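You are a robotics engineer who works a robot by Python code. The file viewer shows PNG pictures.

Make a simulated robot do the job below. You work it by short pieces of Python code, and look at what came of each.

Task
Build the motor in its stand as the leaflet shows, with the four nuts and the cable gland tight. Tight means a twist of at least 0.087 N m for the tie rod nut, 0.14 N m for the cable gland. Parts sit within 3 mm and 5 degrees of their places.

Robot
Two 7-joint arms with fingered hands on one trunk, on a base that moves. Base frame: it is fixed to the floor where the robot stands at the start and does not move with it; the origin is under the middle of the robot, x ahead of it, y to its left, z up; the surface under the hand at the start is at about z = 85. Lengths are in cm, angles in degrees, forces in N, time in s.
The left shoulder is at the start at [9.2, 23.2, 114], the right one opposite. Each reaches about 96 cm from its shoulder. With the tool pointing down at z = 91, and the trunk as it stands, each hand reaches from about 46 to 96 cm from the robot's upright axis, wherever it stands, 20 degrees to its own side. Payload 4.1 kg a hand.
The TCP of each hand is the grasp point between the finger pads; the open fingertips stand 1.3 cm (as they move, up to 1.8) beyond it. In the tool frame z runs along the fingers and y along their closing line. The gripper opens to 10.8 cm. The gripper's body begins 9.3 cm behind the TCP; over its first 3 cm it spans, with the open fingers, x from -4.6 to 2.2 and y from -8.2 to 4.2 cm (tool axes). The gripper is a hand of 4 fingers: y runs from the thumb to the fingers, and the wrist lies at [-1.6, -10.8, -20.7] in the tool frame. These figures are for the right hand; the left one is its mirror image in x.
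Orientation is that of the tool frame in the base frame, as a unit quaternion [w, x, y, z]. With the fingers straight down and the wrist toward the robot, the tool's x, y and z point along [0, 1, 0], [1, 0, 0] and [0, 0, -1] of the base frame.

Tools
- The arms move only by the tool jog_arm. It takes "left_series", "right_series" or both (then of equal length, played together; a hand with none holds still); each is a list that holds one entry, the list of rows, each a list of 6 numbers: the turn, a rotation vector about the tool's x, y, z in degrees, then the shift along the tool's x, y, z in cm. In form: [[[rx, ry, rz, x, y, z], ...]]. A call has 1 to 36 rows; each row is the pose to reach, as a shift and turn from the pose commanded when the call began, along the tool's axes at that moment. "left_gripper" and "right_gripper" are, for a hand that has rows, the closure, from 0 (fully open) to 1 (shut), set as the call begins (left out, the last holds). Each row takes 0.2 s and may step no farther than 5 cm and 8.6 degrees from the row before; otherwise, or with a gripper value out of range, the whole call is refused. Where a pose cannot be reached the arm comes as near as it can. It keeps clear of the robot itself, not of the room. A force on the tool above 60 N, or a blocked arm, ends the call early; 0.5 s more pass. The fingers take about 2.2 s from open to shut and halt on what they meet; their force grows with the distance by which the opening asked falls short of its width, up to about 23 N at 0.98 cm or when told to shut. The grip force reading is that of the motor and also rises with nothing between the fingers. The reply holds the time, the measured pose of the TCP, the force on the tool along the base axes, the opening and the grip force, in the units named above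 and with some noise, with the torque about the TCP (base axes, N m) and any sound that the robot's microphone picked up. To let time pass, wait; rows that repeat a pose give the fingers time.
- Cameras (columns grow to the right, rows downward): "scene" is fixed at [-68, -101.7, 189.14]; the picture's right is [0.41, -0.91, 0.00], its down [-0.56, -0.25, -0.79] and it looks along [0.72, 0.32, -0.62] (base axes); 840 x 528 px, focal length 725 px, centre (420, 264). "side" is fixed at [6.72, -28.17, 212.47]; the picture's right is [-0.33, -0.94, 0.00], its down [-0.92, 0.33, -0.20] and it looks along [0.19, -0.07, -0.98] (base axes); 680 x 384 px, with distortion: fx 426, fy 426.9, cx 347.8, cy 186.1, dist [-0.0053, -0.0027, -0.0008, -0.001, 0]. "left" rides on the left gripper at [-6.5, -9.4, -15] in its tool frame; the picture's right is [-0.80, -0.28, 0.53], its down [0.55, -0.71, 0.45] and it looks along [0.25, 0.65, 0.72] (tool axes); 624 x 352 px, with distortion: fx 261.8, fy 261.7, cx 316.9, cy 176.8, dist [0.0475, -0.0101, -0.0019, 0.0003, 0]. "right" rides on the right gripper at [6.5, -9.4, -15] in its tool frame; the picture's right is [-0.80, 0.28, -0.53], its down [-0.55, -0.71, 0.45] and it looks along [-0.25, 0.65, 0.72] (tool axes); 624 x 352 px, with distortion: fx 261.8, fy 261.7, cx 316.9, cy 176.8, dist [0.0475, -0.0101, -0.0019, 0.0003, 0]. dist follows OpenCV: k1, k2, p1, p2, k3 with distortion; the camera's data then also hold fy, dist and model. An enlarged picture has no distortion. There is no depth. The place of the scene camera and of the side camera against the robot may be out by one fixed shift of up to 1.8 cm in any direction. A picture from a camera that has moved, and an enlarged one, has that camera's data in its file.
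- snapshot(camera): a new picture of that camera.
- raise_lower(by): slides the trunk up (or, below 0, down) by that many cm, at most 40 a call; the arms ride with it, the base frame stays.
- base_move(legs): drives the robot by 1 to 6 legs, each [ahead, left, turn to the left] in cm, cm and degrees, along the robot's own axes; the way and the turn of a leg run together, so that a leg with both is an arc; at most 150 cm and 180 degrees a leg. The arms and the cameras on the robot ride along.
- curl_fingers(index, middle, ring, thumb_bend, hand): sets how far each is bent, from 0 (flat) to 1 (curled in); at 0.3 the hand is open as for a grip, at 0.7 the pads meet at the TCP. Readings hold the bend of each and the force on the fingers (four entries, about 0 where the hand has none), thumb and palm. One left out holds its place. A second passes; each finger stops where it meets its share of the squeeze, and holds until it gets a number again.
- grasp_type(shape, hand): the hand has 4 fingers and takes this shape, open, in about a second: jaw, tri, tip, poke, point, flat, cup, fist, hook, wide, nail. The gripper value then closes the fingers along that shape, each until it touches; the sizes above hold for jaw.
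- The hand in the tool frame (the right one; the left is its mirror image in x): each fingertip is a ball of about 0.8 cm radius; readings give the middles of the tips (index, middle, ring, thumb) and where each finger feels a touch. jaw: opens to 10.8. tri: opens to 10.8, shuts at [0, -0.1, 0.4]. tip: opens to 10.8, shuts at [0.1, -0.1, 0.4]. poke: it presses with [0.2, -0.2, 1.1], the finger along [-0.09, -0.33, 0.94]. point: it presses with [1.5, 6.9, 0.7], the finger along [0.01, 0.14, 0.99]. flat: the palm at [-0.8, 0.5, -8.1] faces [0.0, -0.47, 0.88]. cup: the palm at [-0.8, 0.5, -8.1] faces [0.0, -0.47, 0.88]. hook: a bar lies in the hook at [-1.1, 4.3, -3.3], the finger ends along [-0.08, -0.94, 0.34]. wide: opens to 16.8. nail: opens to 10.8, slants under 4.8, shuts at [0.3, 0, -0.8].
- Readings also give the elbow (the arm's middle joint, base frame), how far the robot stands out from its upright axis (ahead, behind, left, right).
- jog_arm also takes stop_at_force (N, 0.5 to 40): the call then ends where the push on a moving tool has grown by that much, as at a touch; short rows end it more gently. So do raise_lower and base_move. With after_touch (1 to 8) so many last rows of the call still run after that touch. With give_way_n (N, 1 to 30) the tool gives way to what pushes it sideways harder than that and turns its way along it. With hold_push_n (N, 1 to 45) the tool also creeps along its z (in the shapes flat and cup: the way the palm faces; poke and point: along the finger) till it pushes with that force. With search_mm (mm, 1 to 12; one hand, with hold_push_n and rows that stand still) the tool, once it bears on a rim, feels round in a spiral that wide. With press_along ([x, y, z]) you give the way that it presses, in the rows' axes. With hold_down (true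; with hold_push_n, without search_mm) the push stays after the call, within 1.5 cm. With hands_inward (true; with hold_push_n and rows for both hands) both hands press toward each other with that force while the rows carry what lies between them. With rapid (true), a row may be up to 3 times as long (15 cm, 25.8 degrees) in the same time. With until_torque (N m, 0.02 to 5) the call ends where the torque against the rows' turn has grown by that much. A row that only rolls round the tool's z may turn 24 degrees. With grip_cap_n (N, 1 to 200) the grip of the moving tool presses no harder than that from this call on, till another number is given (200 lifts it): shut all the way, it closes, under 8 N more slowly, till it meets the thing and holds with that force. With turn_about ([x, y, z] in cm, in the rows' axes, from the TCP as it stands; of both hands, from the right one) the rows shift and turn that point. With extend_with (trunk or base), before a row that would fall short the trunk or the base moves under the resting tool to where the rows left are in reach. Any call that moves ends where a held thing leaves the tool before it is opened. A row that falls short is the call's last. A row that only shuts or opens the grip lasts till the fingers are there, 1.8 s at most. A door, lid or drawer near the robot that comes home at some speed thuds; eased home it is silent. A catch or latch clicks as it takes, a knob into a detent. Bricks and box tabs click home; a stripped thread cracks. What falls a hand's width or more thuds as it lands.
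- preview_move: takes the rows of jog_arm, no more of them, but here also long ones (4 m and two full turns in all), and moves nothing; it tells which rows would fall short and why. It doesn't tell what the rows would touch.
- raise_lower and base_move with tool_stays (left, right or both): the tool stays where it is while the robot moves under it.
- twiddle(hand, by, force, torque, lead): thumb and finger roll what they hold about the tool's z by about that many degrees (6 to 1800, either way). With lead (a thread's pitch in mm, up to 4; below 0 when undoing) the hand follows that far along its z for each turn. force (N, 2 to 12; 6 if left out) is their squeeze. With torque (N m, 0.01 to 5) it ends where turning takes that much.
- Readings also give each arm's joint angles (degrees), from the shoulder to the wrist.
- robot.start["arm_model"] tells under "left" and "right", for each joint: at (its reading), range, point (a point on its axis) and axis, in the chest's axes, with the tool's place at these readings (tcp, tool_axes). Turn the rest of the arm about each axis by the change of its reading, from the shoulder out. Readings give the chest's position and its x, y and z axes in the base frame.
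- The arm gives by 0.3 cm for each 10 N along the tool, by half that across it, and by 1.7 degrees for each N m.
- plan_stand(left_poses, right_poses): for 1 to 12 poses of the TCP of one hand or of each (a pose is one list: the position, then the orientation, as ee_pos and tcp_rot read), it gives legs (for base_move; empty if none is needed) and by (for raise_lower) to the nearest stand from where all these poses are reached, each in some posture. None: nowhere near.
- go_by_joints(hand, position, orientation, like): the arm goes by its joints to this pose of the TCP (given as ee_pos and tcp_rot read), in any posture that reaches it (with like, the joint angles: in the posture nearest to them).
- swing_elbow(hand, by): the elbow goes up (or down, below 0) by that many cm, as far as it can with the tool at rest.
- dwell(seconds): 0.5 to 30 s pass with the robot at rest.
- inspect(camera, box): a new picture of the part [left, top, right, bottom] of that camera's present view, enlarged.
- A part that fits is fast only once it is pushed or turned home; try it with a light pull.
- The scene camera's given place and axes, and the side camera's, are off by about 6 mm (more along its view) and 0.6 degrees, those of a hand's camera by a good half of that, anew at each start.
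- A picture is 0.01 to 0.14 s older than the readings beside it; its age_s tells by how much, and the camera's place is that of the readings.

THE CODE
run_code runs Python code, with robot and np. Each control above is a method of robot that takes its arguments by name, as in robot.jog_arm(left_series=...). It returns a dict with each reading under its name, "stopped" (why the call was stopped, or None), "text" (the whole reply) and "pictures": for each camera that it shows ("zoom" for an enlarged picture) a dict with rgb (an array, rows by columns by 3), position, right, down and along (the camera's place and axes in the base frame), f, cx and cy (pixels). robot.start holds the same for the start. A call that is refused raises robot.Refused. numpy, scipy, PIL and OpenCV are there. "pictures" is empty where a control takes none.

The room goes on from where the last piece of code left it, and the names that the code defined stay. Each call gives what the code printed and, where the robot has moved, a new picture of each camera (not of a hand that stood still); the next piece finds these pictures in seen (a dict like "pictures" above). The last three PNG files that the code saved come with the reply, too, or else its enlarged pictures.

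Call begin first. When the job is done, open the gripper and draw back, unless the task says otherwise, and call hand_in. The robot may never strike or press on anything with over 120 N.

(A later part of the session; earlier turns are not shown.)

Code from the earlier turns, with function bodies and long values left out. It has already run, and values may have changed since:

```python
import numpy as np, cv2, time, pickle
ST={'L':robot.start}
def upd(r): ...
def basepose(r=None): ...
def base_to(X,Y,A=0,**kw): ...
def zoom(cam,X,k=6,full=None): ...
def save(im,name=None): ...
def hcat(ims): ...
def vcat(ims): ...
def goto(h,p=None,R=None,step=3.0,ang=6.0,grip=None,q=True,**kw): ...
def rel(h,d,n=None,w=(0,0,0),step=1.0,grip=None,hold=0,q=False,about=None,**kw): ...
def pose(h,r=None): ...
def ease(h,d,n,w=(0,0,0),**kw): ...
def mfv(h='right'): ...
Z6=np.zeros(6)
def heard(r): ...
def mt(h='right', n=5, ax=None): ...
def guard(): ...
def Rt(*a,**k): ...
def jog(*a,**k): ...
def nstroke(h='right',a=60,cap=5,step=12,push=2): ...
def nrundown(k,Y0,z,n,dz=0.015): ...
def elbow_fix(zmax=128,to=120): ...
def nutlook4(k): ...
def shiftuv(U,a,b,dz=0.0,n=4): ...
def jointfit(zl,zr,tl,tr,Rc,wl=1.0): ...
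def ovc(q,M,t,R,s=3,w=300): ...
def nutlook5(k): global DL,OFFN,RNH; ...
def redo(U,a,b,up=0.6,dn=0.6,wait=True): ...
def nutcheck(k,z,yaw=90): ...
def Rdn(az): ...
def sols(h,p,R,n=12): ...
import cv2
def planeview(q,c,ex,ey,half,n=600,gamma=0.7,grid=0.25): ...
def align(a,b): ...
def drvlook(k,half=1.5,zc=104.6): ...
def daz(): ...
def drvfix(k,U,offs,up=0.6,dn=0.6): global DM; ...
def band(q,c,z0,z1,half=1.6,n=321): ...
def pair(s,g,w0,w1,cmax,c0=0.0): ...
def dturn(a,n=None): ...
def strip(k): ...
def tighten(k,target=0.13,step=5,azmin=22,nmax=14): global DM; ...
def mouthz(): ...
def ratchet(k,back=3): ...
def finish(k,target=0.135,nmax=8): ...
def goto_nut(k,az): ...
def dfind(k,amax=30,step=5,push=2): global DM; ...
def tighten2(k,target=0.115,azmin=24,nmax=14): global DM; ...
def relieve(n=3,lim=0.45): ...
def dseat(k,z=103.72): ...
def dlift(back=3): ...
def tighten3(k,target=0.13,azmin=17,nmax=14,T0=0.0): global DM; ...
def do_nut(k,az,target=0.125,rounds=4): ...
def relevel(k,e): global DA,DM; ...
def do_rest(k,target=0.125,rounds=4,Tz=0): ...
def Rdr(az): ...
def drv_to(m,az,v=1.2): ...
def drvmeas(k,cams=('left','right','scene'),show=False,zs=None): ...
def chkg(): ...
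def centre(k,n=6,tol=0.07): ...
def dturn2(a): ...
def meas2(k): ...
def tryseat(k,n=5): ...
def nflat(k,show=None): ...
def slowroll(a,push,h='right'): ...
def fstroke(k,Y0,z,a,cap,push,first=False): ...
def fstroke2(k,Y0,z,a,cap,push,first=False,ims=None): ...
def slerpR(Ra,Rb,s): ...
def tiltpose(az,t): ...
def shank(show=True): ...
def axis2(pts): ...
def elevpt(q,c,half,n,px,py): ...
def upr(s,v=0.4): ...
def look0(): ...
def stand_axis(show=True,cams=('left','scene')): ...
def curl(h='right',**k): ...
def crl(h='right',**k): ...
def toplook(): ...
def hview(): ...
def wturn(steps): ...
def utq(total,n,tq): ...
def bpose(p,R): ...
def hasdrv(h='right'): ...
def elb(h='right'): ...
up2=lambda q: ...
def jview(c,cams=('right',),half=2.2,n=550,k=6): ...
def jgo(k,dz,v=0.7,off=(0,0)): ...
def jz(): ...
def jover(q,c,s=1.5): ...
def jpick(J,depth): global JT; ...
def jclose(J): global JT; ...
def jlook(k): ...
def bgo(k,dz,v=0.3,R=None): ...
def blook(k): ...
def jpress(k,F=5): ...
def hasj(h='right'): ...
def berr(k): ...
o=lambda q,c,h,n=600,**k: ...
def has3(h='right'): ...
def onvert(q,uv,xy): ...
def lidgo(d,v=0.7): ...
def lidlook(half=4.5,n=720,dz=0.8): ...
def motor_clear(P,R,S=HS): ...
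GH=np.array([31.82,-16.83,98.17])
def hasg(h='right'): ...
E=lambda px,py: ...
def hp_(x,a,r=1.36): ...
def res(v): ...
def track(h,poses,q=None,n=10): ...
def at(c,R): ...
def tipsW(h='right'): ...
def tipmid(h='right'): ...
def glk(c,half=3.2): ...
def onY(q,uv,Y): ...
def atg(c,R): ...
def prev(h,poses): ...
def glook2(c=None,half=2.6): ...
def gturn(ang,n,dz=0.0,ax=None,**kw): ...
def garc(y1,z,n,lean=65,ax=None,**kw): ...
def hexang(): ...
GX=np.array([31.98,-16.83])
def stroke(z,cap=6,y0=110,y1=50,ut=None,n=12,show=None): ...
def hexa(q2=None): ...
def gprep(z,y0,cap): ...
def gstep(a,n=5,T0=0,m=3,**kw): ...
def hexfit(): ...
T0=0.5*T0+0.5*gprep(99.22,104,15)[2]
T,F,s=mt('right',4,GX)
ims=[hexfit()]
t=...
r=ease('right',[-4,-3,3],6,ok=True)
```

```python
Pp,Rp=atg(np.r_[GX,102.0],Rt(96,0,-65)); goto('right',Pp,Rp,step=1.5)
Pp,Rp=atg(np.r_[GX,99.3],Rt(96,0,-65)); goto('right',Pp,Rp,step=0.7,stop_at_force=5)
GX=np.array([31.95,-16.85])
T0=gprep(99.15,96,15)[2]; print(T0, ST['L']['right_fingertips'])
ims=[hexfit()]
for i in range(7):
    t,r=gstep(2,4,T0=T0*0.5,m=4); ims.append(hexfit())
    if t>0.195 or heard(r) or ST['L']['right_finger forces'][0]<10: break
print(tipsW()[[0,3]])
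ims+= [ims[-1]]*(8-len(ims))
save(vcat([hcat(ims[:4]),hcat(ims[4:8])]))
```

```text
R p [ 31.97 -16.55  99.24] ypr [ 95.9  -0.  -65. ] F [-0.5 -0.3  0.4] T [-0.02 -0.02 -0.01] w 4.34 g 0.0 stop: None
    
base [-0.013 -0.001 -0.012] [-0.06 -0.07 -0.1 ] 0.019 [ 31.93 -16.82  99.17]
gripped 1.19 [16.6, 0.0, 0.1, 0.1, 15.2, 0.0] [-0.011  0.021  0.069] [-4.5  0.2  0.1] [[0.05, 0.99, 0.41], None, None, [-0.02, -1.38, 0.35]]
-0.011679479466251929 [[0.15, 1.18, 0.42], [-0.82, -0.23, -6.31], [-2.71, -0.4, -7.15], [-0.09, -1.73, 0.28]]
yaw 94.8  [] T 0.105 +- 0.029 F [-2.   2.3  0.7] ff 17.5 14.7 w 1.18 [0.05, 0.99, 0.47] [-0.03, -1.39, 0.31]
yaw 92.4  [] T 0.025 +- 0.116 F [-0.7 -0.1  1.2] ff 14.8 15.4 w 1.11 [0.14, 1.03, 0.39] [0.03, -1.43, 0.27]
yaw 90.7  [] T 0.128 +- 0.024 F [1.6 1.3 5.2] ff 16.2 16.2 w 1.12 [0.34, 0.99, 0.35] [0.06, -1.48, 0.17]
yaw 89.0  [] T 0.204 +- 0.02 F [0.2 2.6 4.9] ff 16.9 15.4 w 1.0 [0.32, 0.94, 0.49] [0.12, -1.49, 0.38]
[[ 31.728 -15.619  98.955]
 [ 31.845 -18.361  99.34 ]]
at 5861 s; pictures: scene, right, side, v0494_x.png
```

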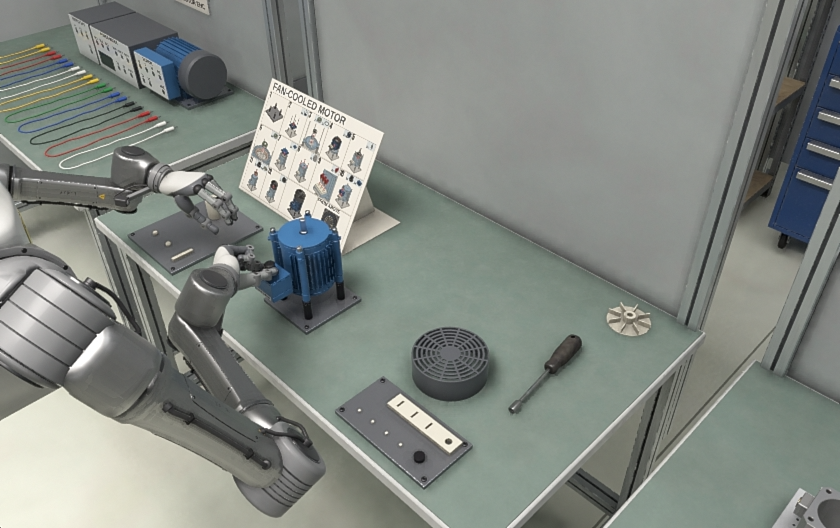

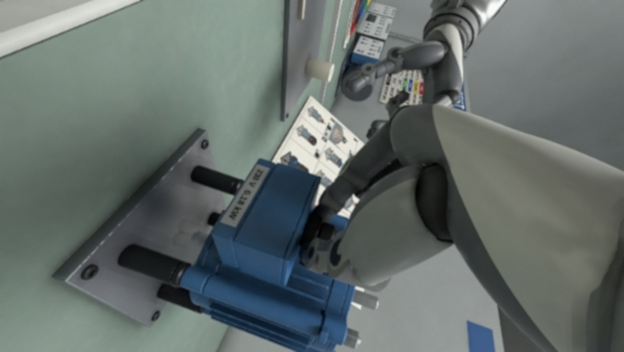

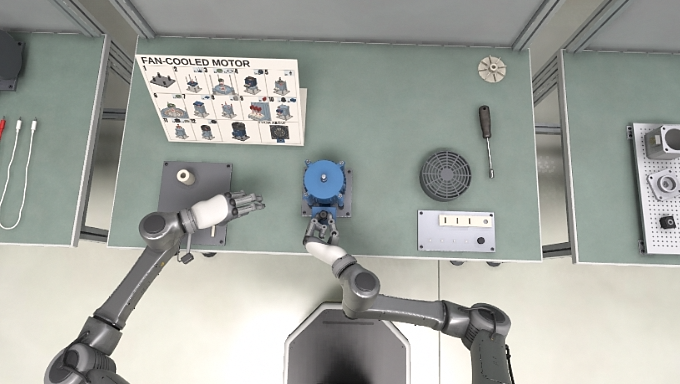

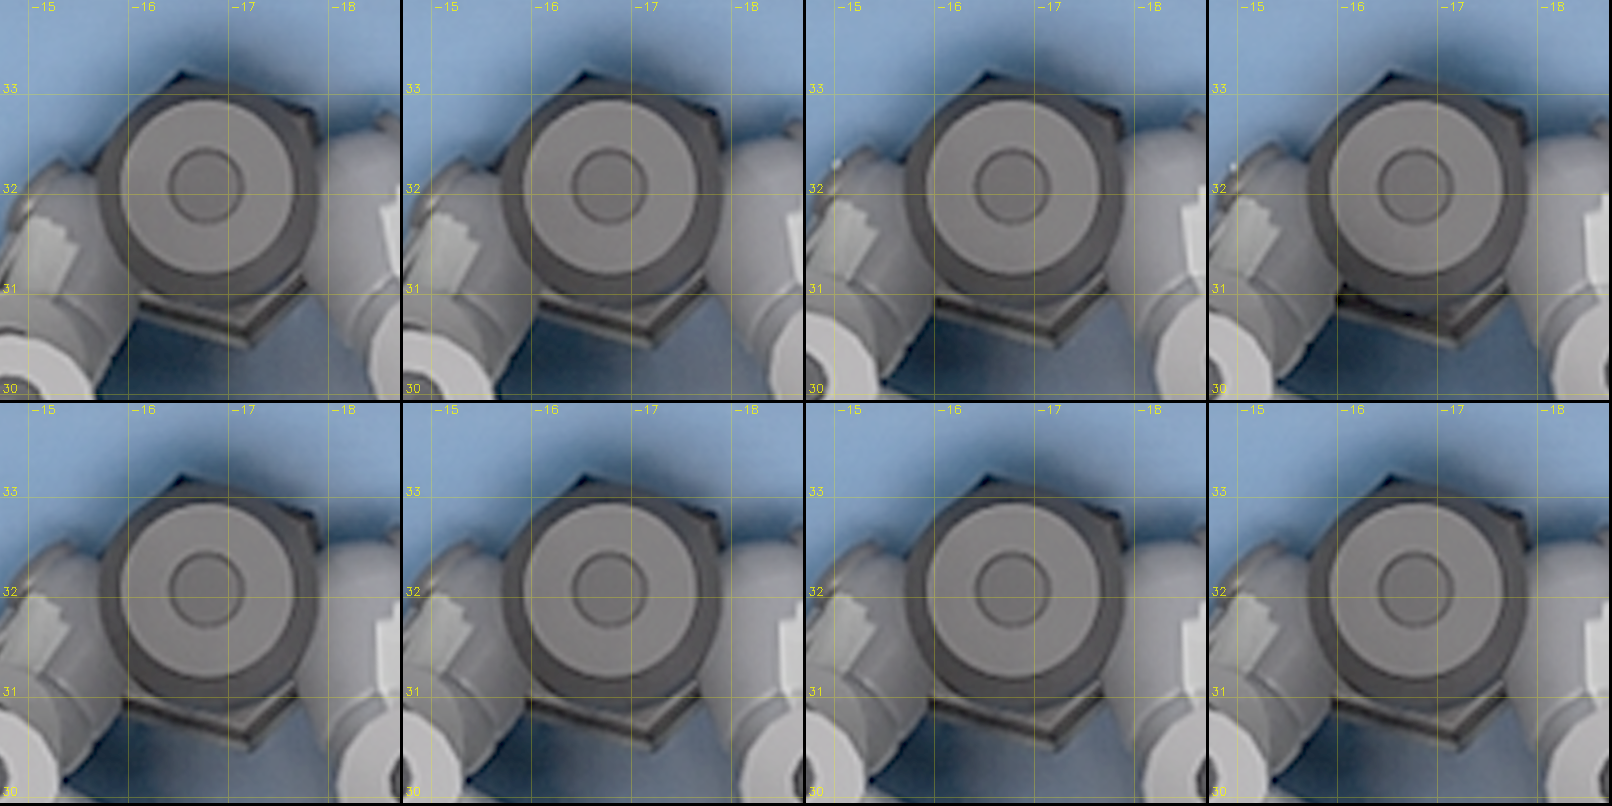

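```python
r=gturn(4,4,ax=GX)
r=jog('right',[Z6]*5,grip=0.62,ok=True); print(r['right_gripper_width'],r['right_finger forces'],heard(r))
r=ease('right',[-2,0,3],6,ok=True); r=ease('right',[-4,-3,3],6,ok=True)
glook2(GH+[0,0,0.3],4)
```

```text
4.23 [0.1, 0.1, 0.0, 0.0, 0.0, 0.0] []
right [ 0.5  -0.87 -0.  ] [  9.4 -29.7 105.3]
left [-0.94 -0.35  0.  ] [ 20.   15.1 105.4]
at 5868 s; pictures: scene, right, side, v0495_x.png
```

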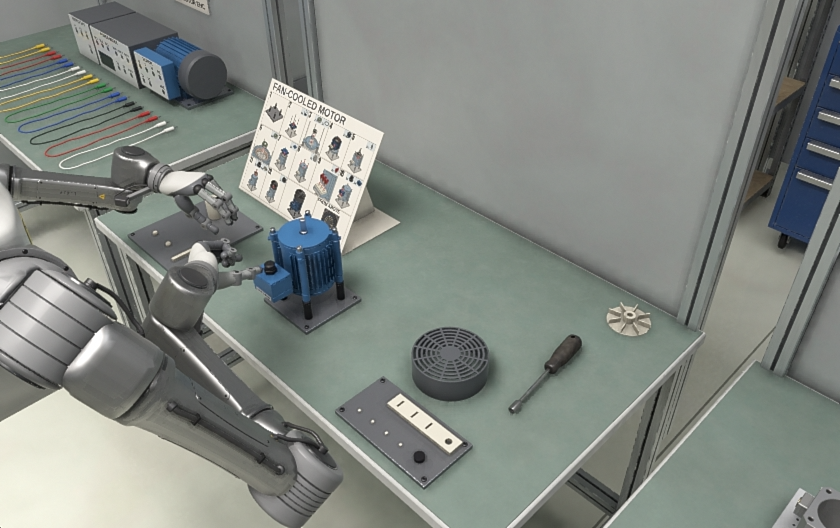

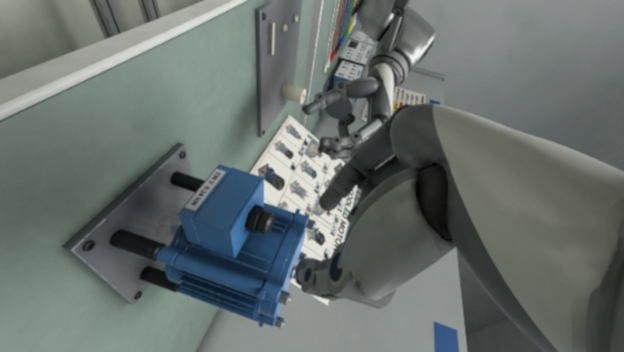

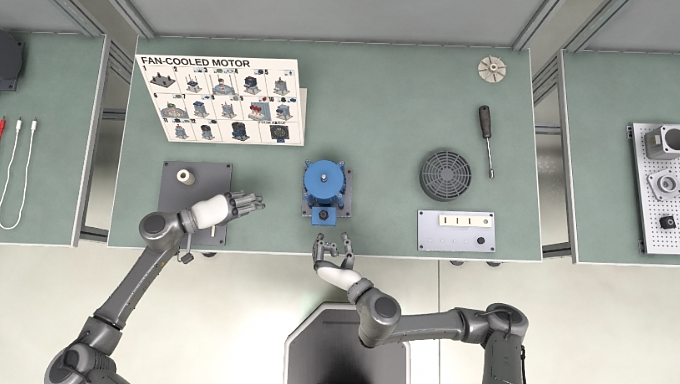

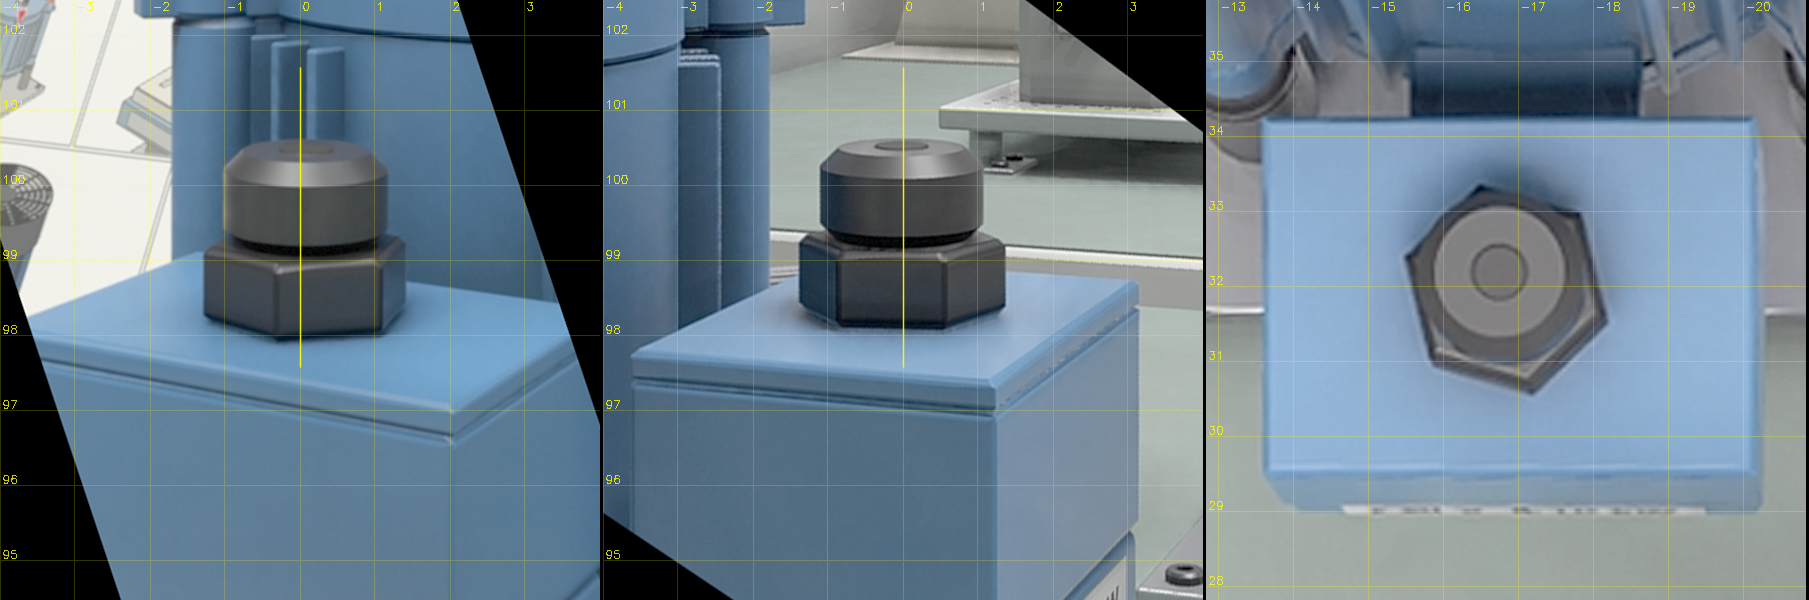

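```python
FANC=np.array([82.97,-68.9,86.0])
q=zoom('side',FANC,6); q2=zoom('scene',FANC,6)
save(hcat([o(q,FANC,6,700),cv2.resize(q2['rgb'],None,fx=1.32,fy=1.32)]))
ex=np.array([0,-1.,0]); ey=np.array([70.35-55.4,0,111.55-85.3]); Lh=np.linalg.norm(ey); ey/=Lh
ims=[]
for Y in (26,17.5,9,0.5):
    c=np.array([55.4,Y,85.3])+ey*5.0
    q=zoom('scene',c,6); ims.append(planeview(q,c,ex,ey,5.0,480,gamma=1.2,grid=50))
save(hcat(ims))
```

```text
at 5868 s; pictures: v0496_x.png, v0497_x.png
```

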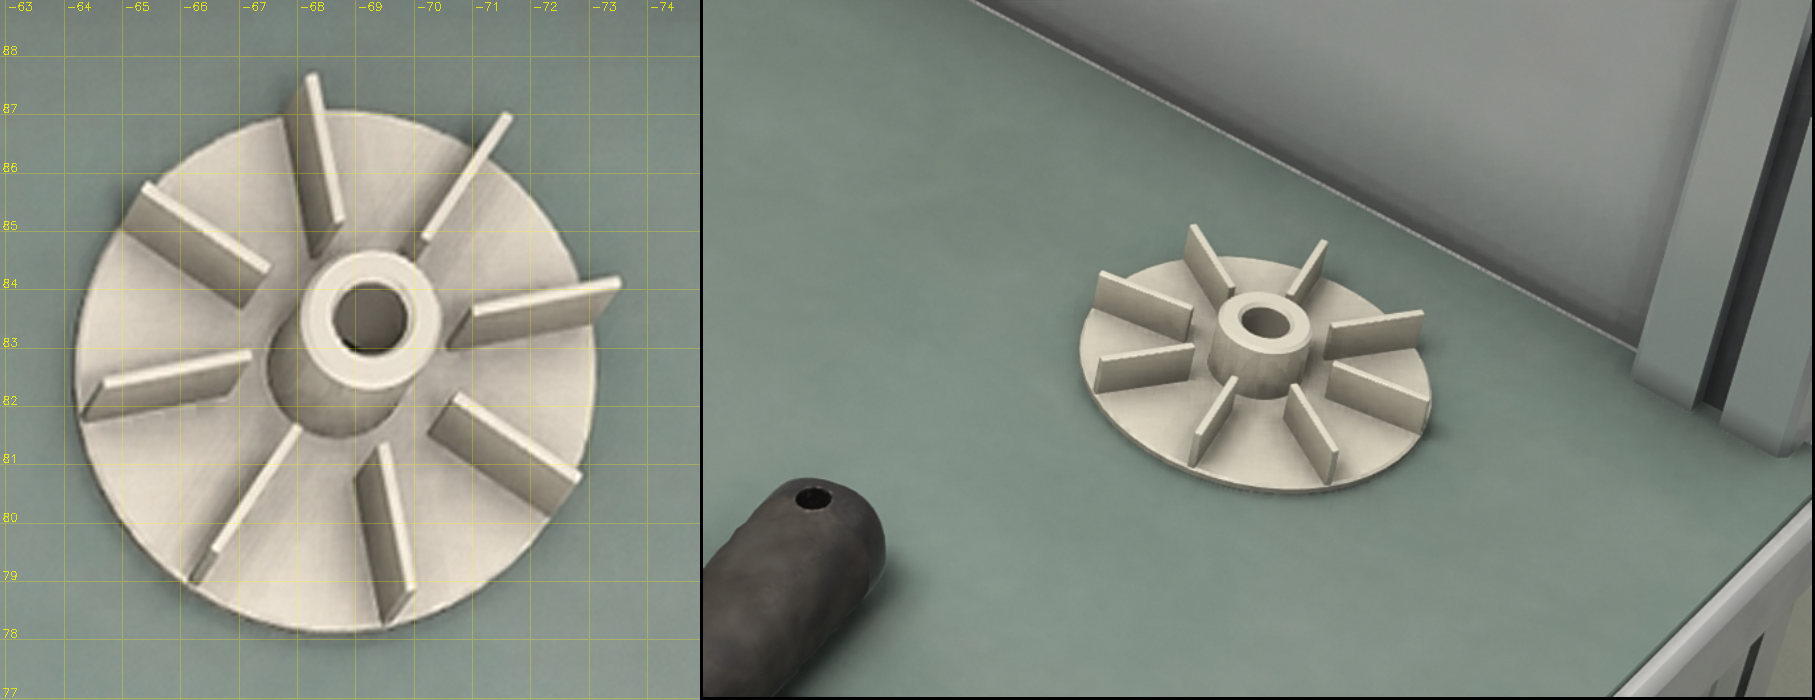

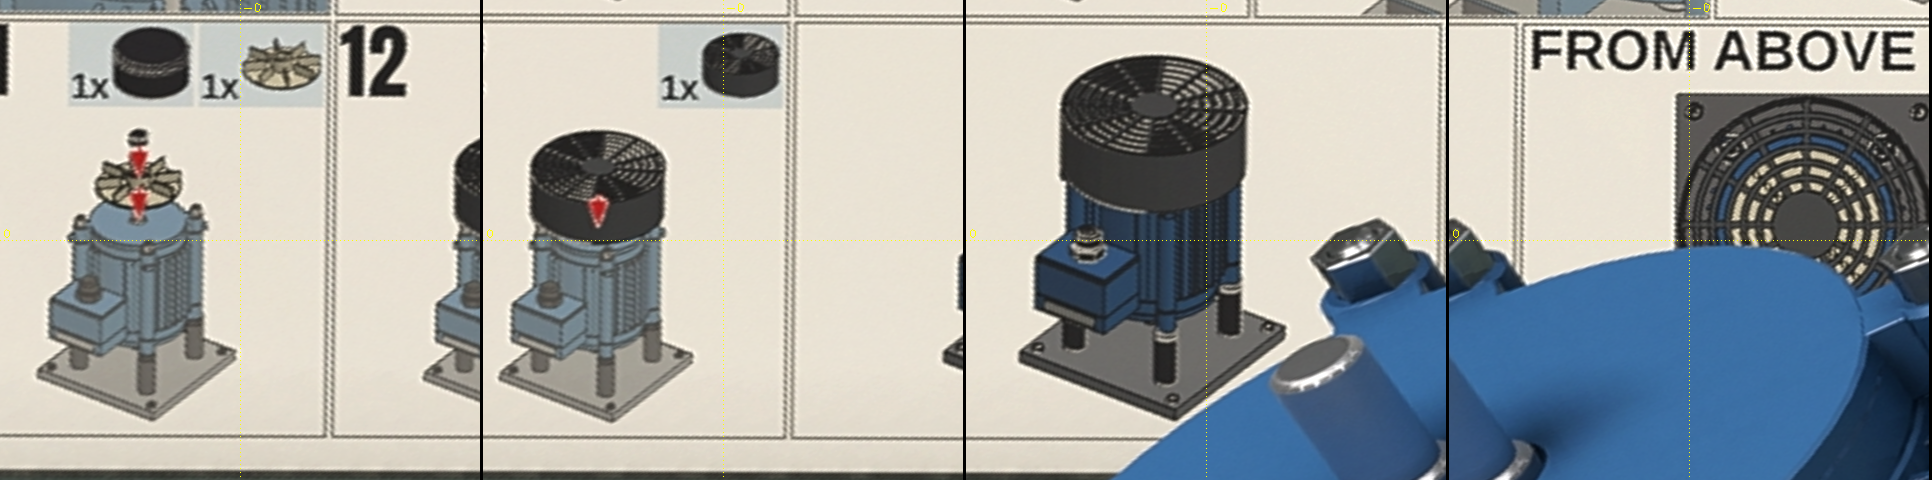

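```python
goto('left',[28,12,110],Rt(-60,30)); goto('left',[24,24,120],Rt(-55,25))
P,R=pose('right'); print(P)
goto('right',[26,-35,110],Rt(70,0,-45)); goto('right',[36,-50,110],Rt(33.5,0,0))
print(ST['L']['right_joint angles'],elb('right'),ST['L']['chest position'])
```

```text
[ 25.469 -19.637 105.24 ]
R p [ 25.97 -31.13 108.94] ypr [ 75.5   0.9 -49.9] F [-0.7  0.2  0.8] T [ 0.   -0.01  0.01] w 4.22 g 0.0 stop: None
    right hand out of reach, approached as far as the arm can: row 5 (row 5: joint 3, 4 at its end (1 is at the shoulder); short by 1.4 cm and 3.0 degrees)
[103.1, 79.3, -129.1, 127.3, 39.3, -22.0, 68.0] [  7.1 -78.5 148.5] [-29.22, -15.54, 133.92]
at 5878 s; pictures: scene, right, left, side
```

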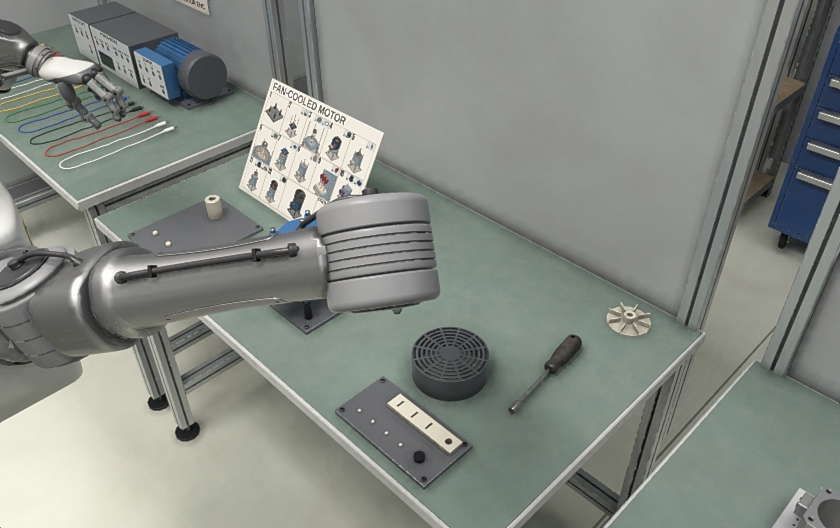

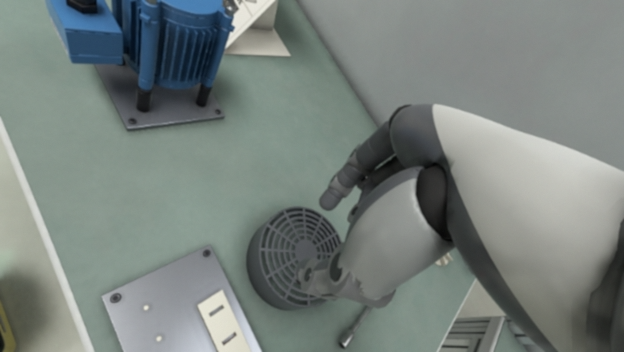

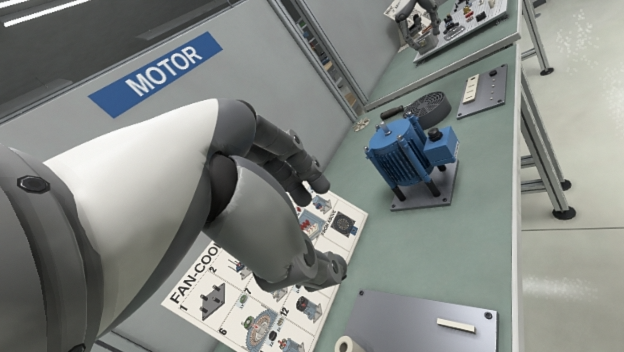

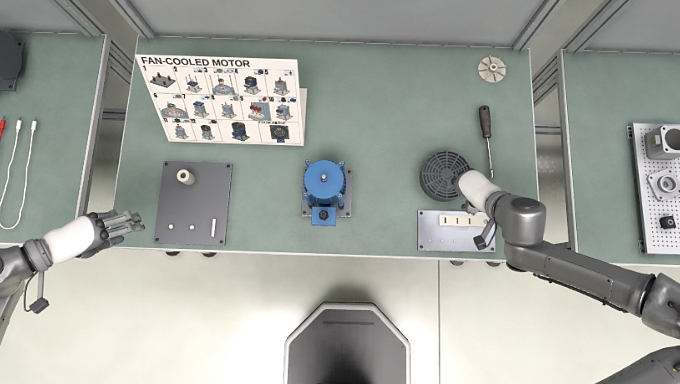

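```python
r=base_to(-3,-42,0); print(basepose(),pose('right')[0],pose('left')[0])
Rf=Rt(33.5,0,0)
P,R=pose('right')
track('right',[(P,R),(np.array([82.9,-68.9,98]),Rf),(np.array([82.9,-68.9,86.5]),Rf)])
prev('right',[(np.array([82.9,-68.9,98]),Rf),(np.array([82.9,-68.9,86.5]),Rf)])
```

```text
base [ -2.68 -41.63   0.1 ] None 
[ -2.677 -41.635   0.1  ] [ 55.23  -67.115 109.88 ] [ 43.67    7.145 120.03 ]
[ 82.9 -68.9  98. ] [33. -0.  0.] [67.0, 37.0, -62.0, 46.0, 88.0, -46.0, -19.0] margin 20.2 err 0.0
[ 82.9 -68.9  86.5] [33. -0.  0.] [64.0, 20.0, -53.0, 15.0, 95.0, -42.0, -45.0] margin 13.2 err 3.22
right hand would fall short: row 2 (row 2: the arm is stretched; short by 4.8 cm and 0.0 degrees; the last pose is in reach with the trunk moved by -5.0 cm; with extend_with the robot looks for a place from which the rows are in reach)
right fingertips at the last pose, as now bent (base frame): [[55.6, -93.4, 86.0], [52.6, -95.0, 91.5], [52.6, -96.8, 92.4], [50.0, -94.8, 86.1]]
at 5880 s; pictures: scene, right, left, side
```

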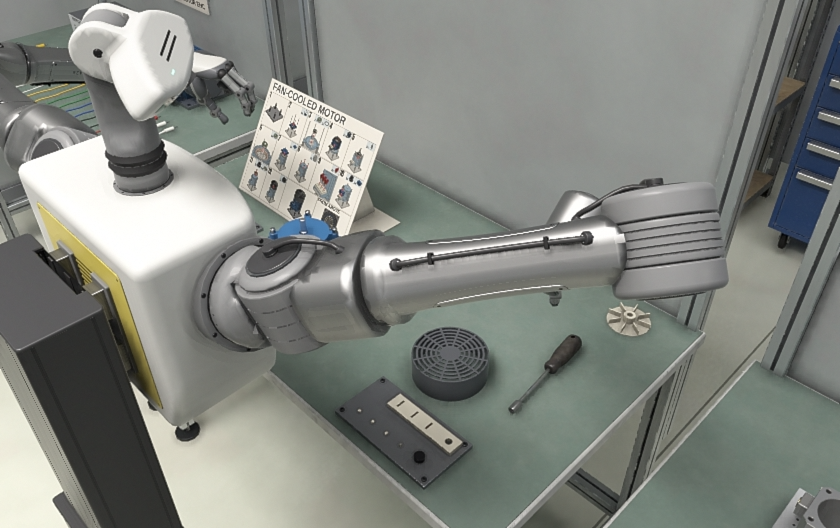

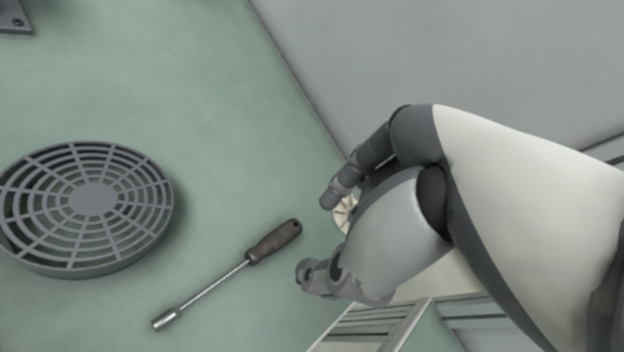

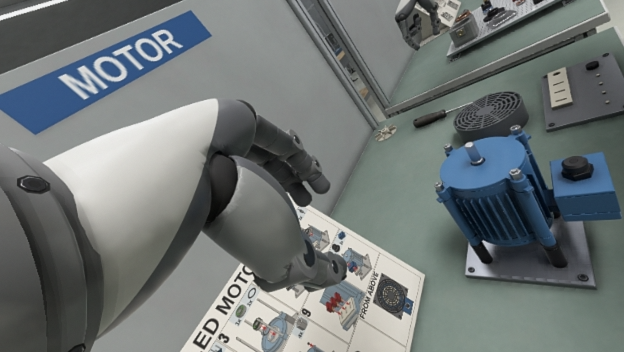

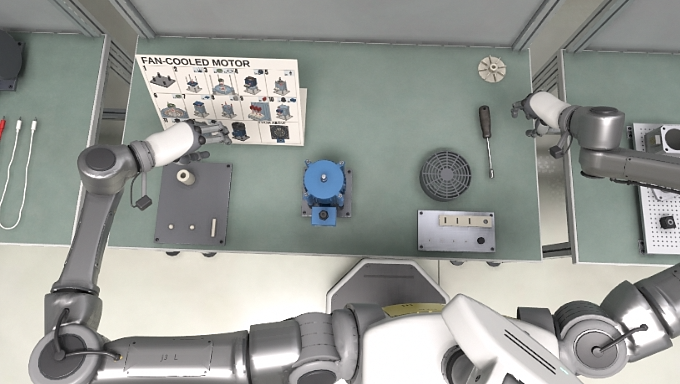

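```python
r=robot.raise_lower(by=-12,tool_stays='both'); upd(r); print(r['stopped'],pose('right')[0],pose('left')[0],ST['L']['chest position'])
goto('right',[76,-69,102],Rf,grip=0.62); goto('right',[82.9,-68.9,95],Rf)
print(ST['L']['right_joint angles'],elb('right'),ST['L']['right_gripper_width'])
prev('right',[(np.array([82.9,-68.9,86.5]),Rf)])
q=zoom('right',FANC,2.5); save(hcat([o(q,FANC+[0,0,0.97],5.5,700),cv2.resize(q['rgb'],None,fx=1.6,fy=1.6)]))
```

```text
None [ 55.285 -67.062 109.8  ] [ 43.675   7.104 120.18 ] [-17.15, -38.2, 122.02]
[85.7, 45.5, -97.3, 55.9, 117.6, -36.2, -15.3] [ 41.9 -80.5 126.1] 4.22
every row is in reach
right fingertips at the last pose, as now bent (base frame): [[55.3, -93.3, 86.1], [52.3, -95.0, 91.6], [52.3, -96.8, 92.5], [49.7, -94.8, 86.2]]
at 5887 s; pictures: scene, right, side, v0498_x.png
```

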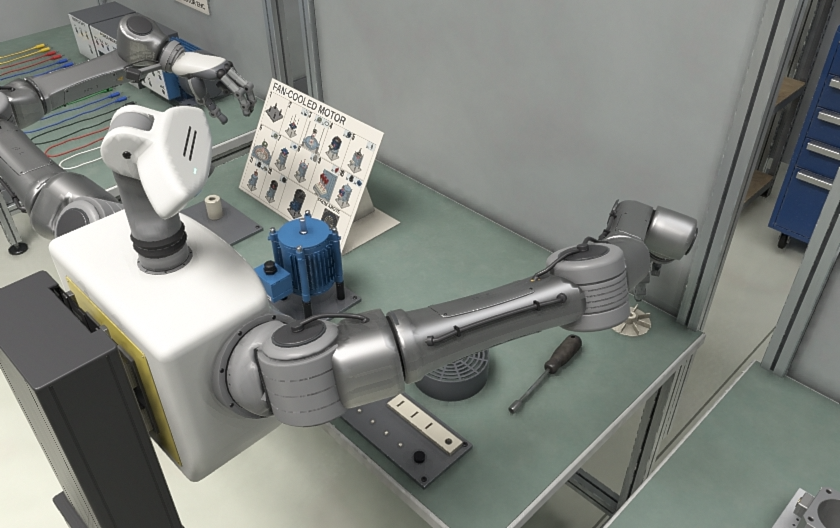

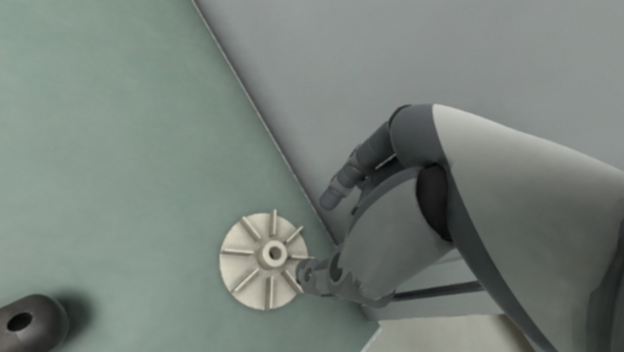

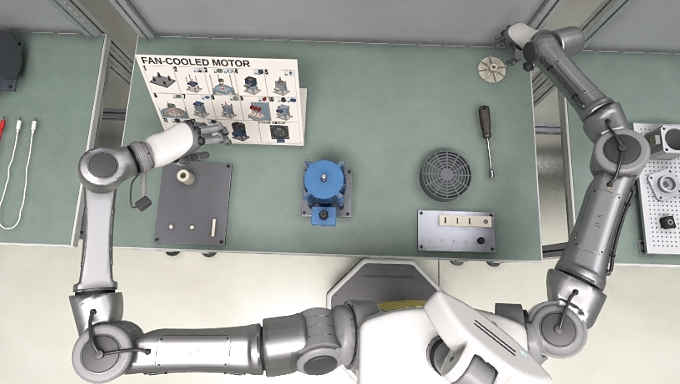

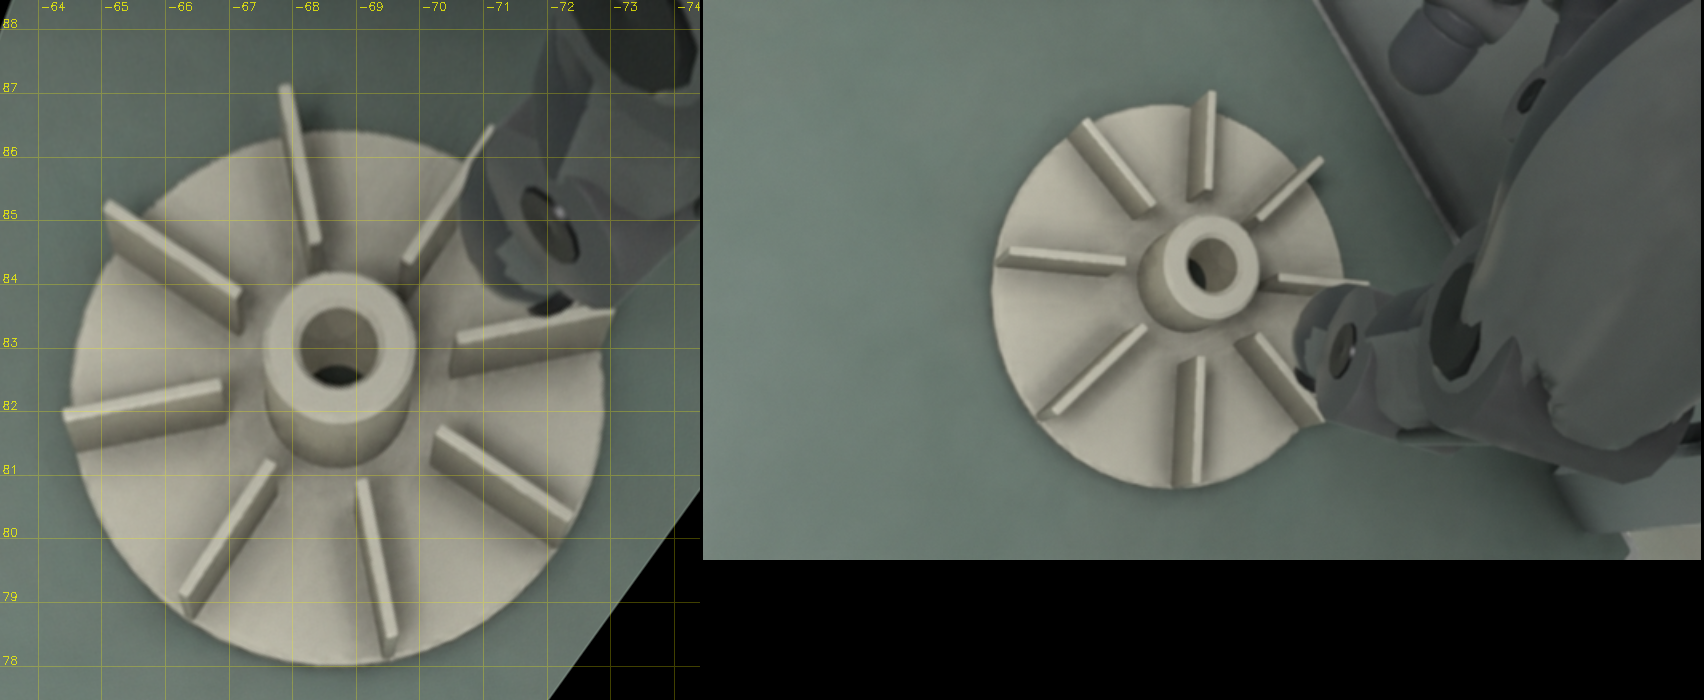

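```python
FH=np.array([83.0,-68.75,86.97])
t=np.array(ST['L']['right_fingertips']); print(t)
dl=t[0]-t[3]; off=np.degrees(np.arctan2(dl[0],dl[1])); print(off)
Rf=Rt(33.5-off*0.7,0,0); TMf=(t[0]+t[3])/2
goto('right',np.r_[FH[:2],88.0]-Rf@TMf,Rf,step=1.5)
upd(robot.dwell(seconds=0.5))
tw=tipsW(); print(tw[[0,3]],tipmid(),np.degrees(np.arctan2(*(tw[0]-tw[3])[[1,0]])))
def fanlook(z=86.5):
    q=zoom('right',np.r_[FH[:2],z],2.5); c=np.r_[FH[:2],z]; half=5; im=o(q,c,half,800).copy(); tw=tipsW()
    for k in (0,3):
        X=tw[k]; cv2.circle(im,(int(400-(X[1]-c[1])*400/half),int(400-(X[0]-c[0])*400/half)),int(0.8*400/half),(0,255,0),1)
    save(hcat([im,cv2.resize(q['rgb'],None,fx=1.6,fy=1.6)]))
fanlook()
```

```text
[[-0.02  2.97  0.46]
 [-0.92 -0.36 -5.06]
 [-2.68 -0.84 -6.  ]
 [-0.11 -2.87  0.26]]
0.8829130112915016
[[ 85.225 -67.315  87.894]
 [ 80.406 -70.613  88.125]] [ 82.816 -68.964  88.01 ] 34.39177292565346
at 5889 s; pictures: scene, right, side, v0499_x.png
```

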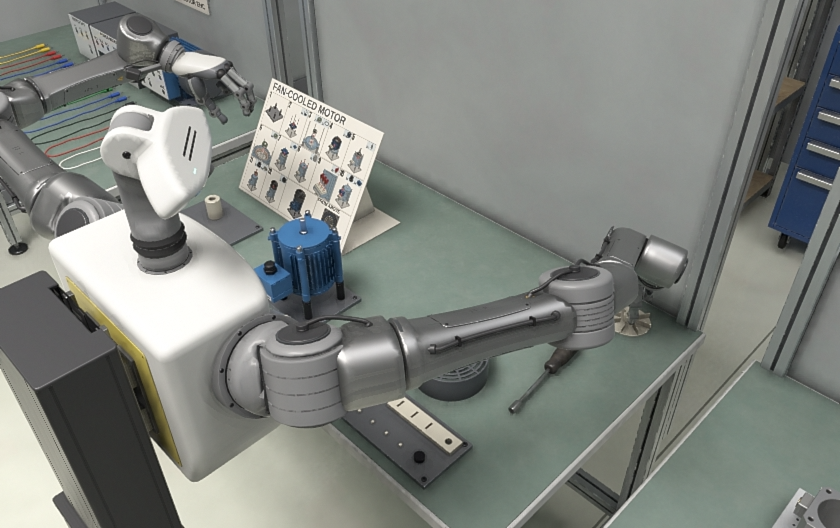

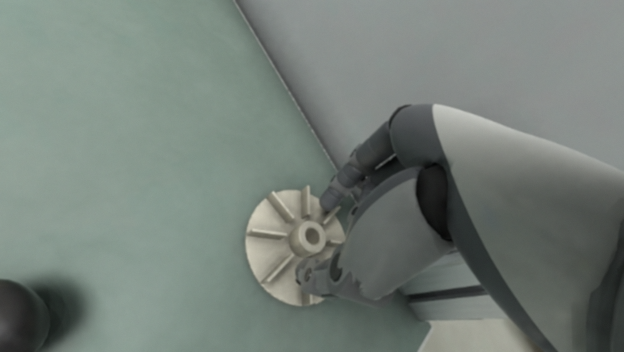

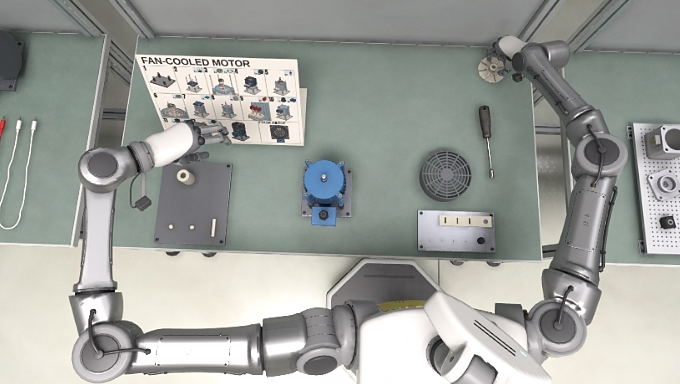

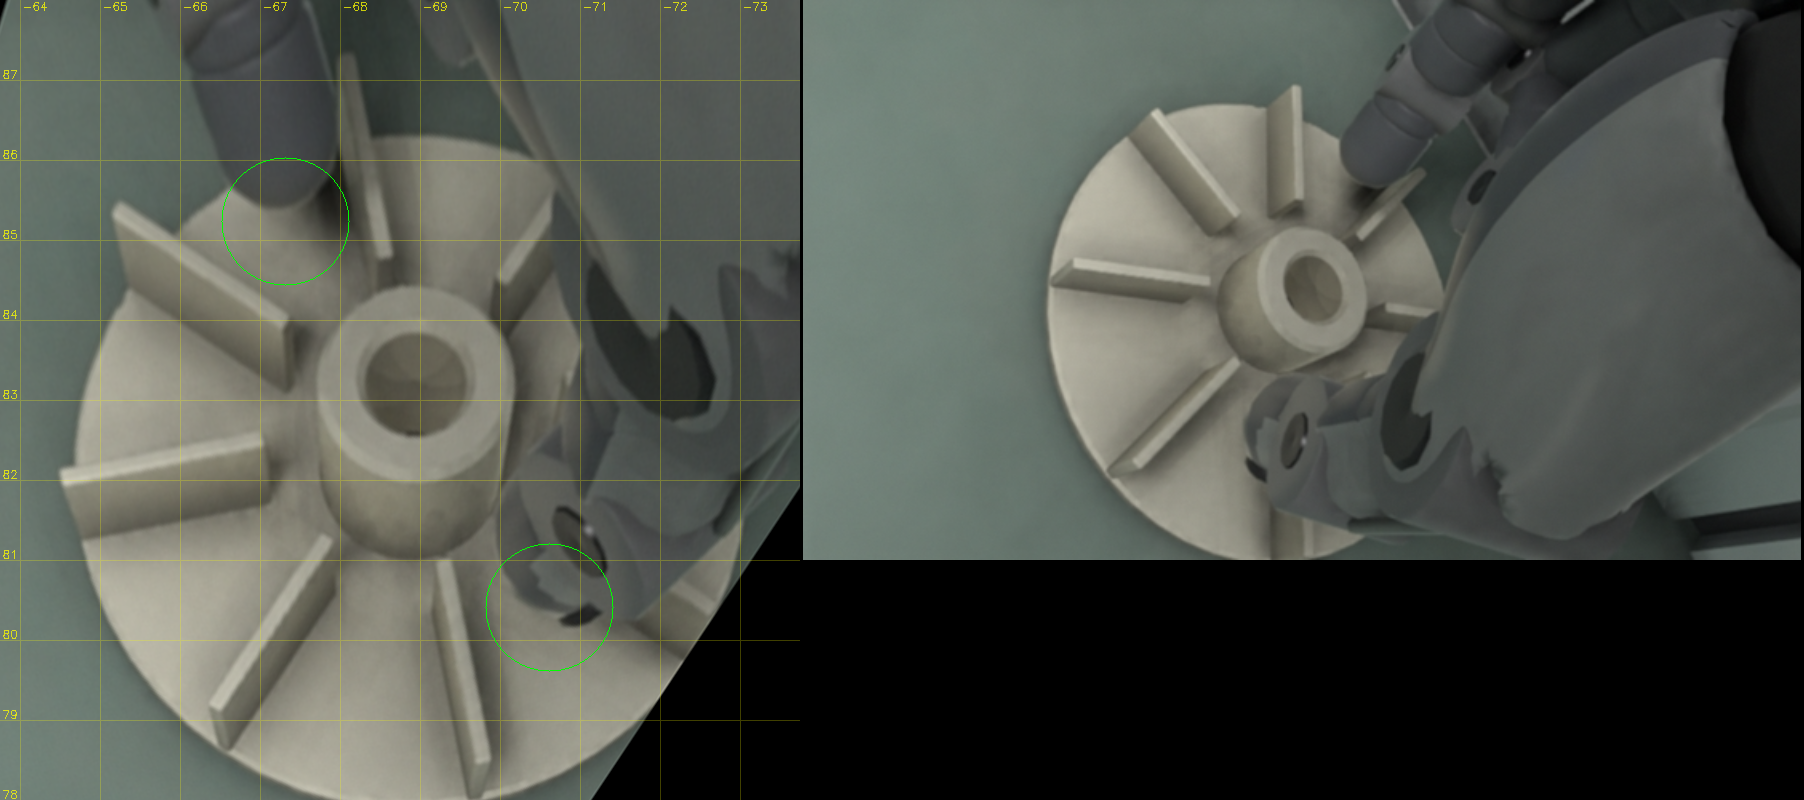

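```python
FH=np.array([82.92,-68.93,86.97])
r=rel('right',np.r_[(FH[:2]-tipmid()[:2])*0.7,86.25-tipmid()[2]],8,stop_at_force=3,ok=True)
upd(robot.dwell(seconds=0.5)); print(tipsW()[[0,3]],tipmid(),ST['L']['right_finger forces'],mfv('right'))
fanlook(86.3)
```

```text
R p [ 82.74 -68.74  86.76] ypr [33.5 -0.3  0.2] F [ 0.3 -0.5 -0.2] T [0.02 0.02 0.01] w 4.22 g 0.1 stop: None
[[ 85.23  -67.131  86.284]
 [ 80.411 -70.429  86.515]] [ 82.82 -68.78  86.4 ] [0.1, 0.0, 0.0, 0.0, 0.1, 0.0] [0.225 0.001 0.2  ]
at 5892 s; pictures: scene, right, side, v0500_x.png
```

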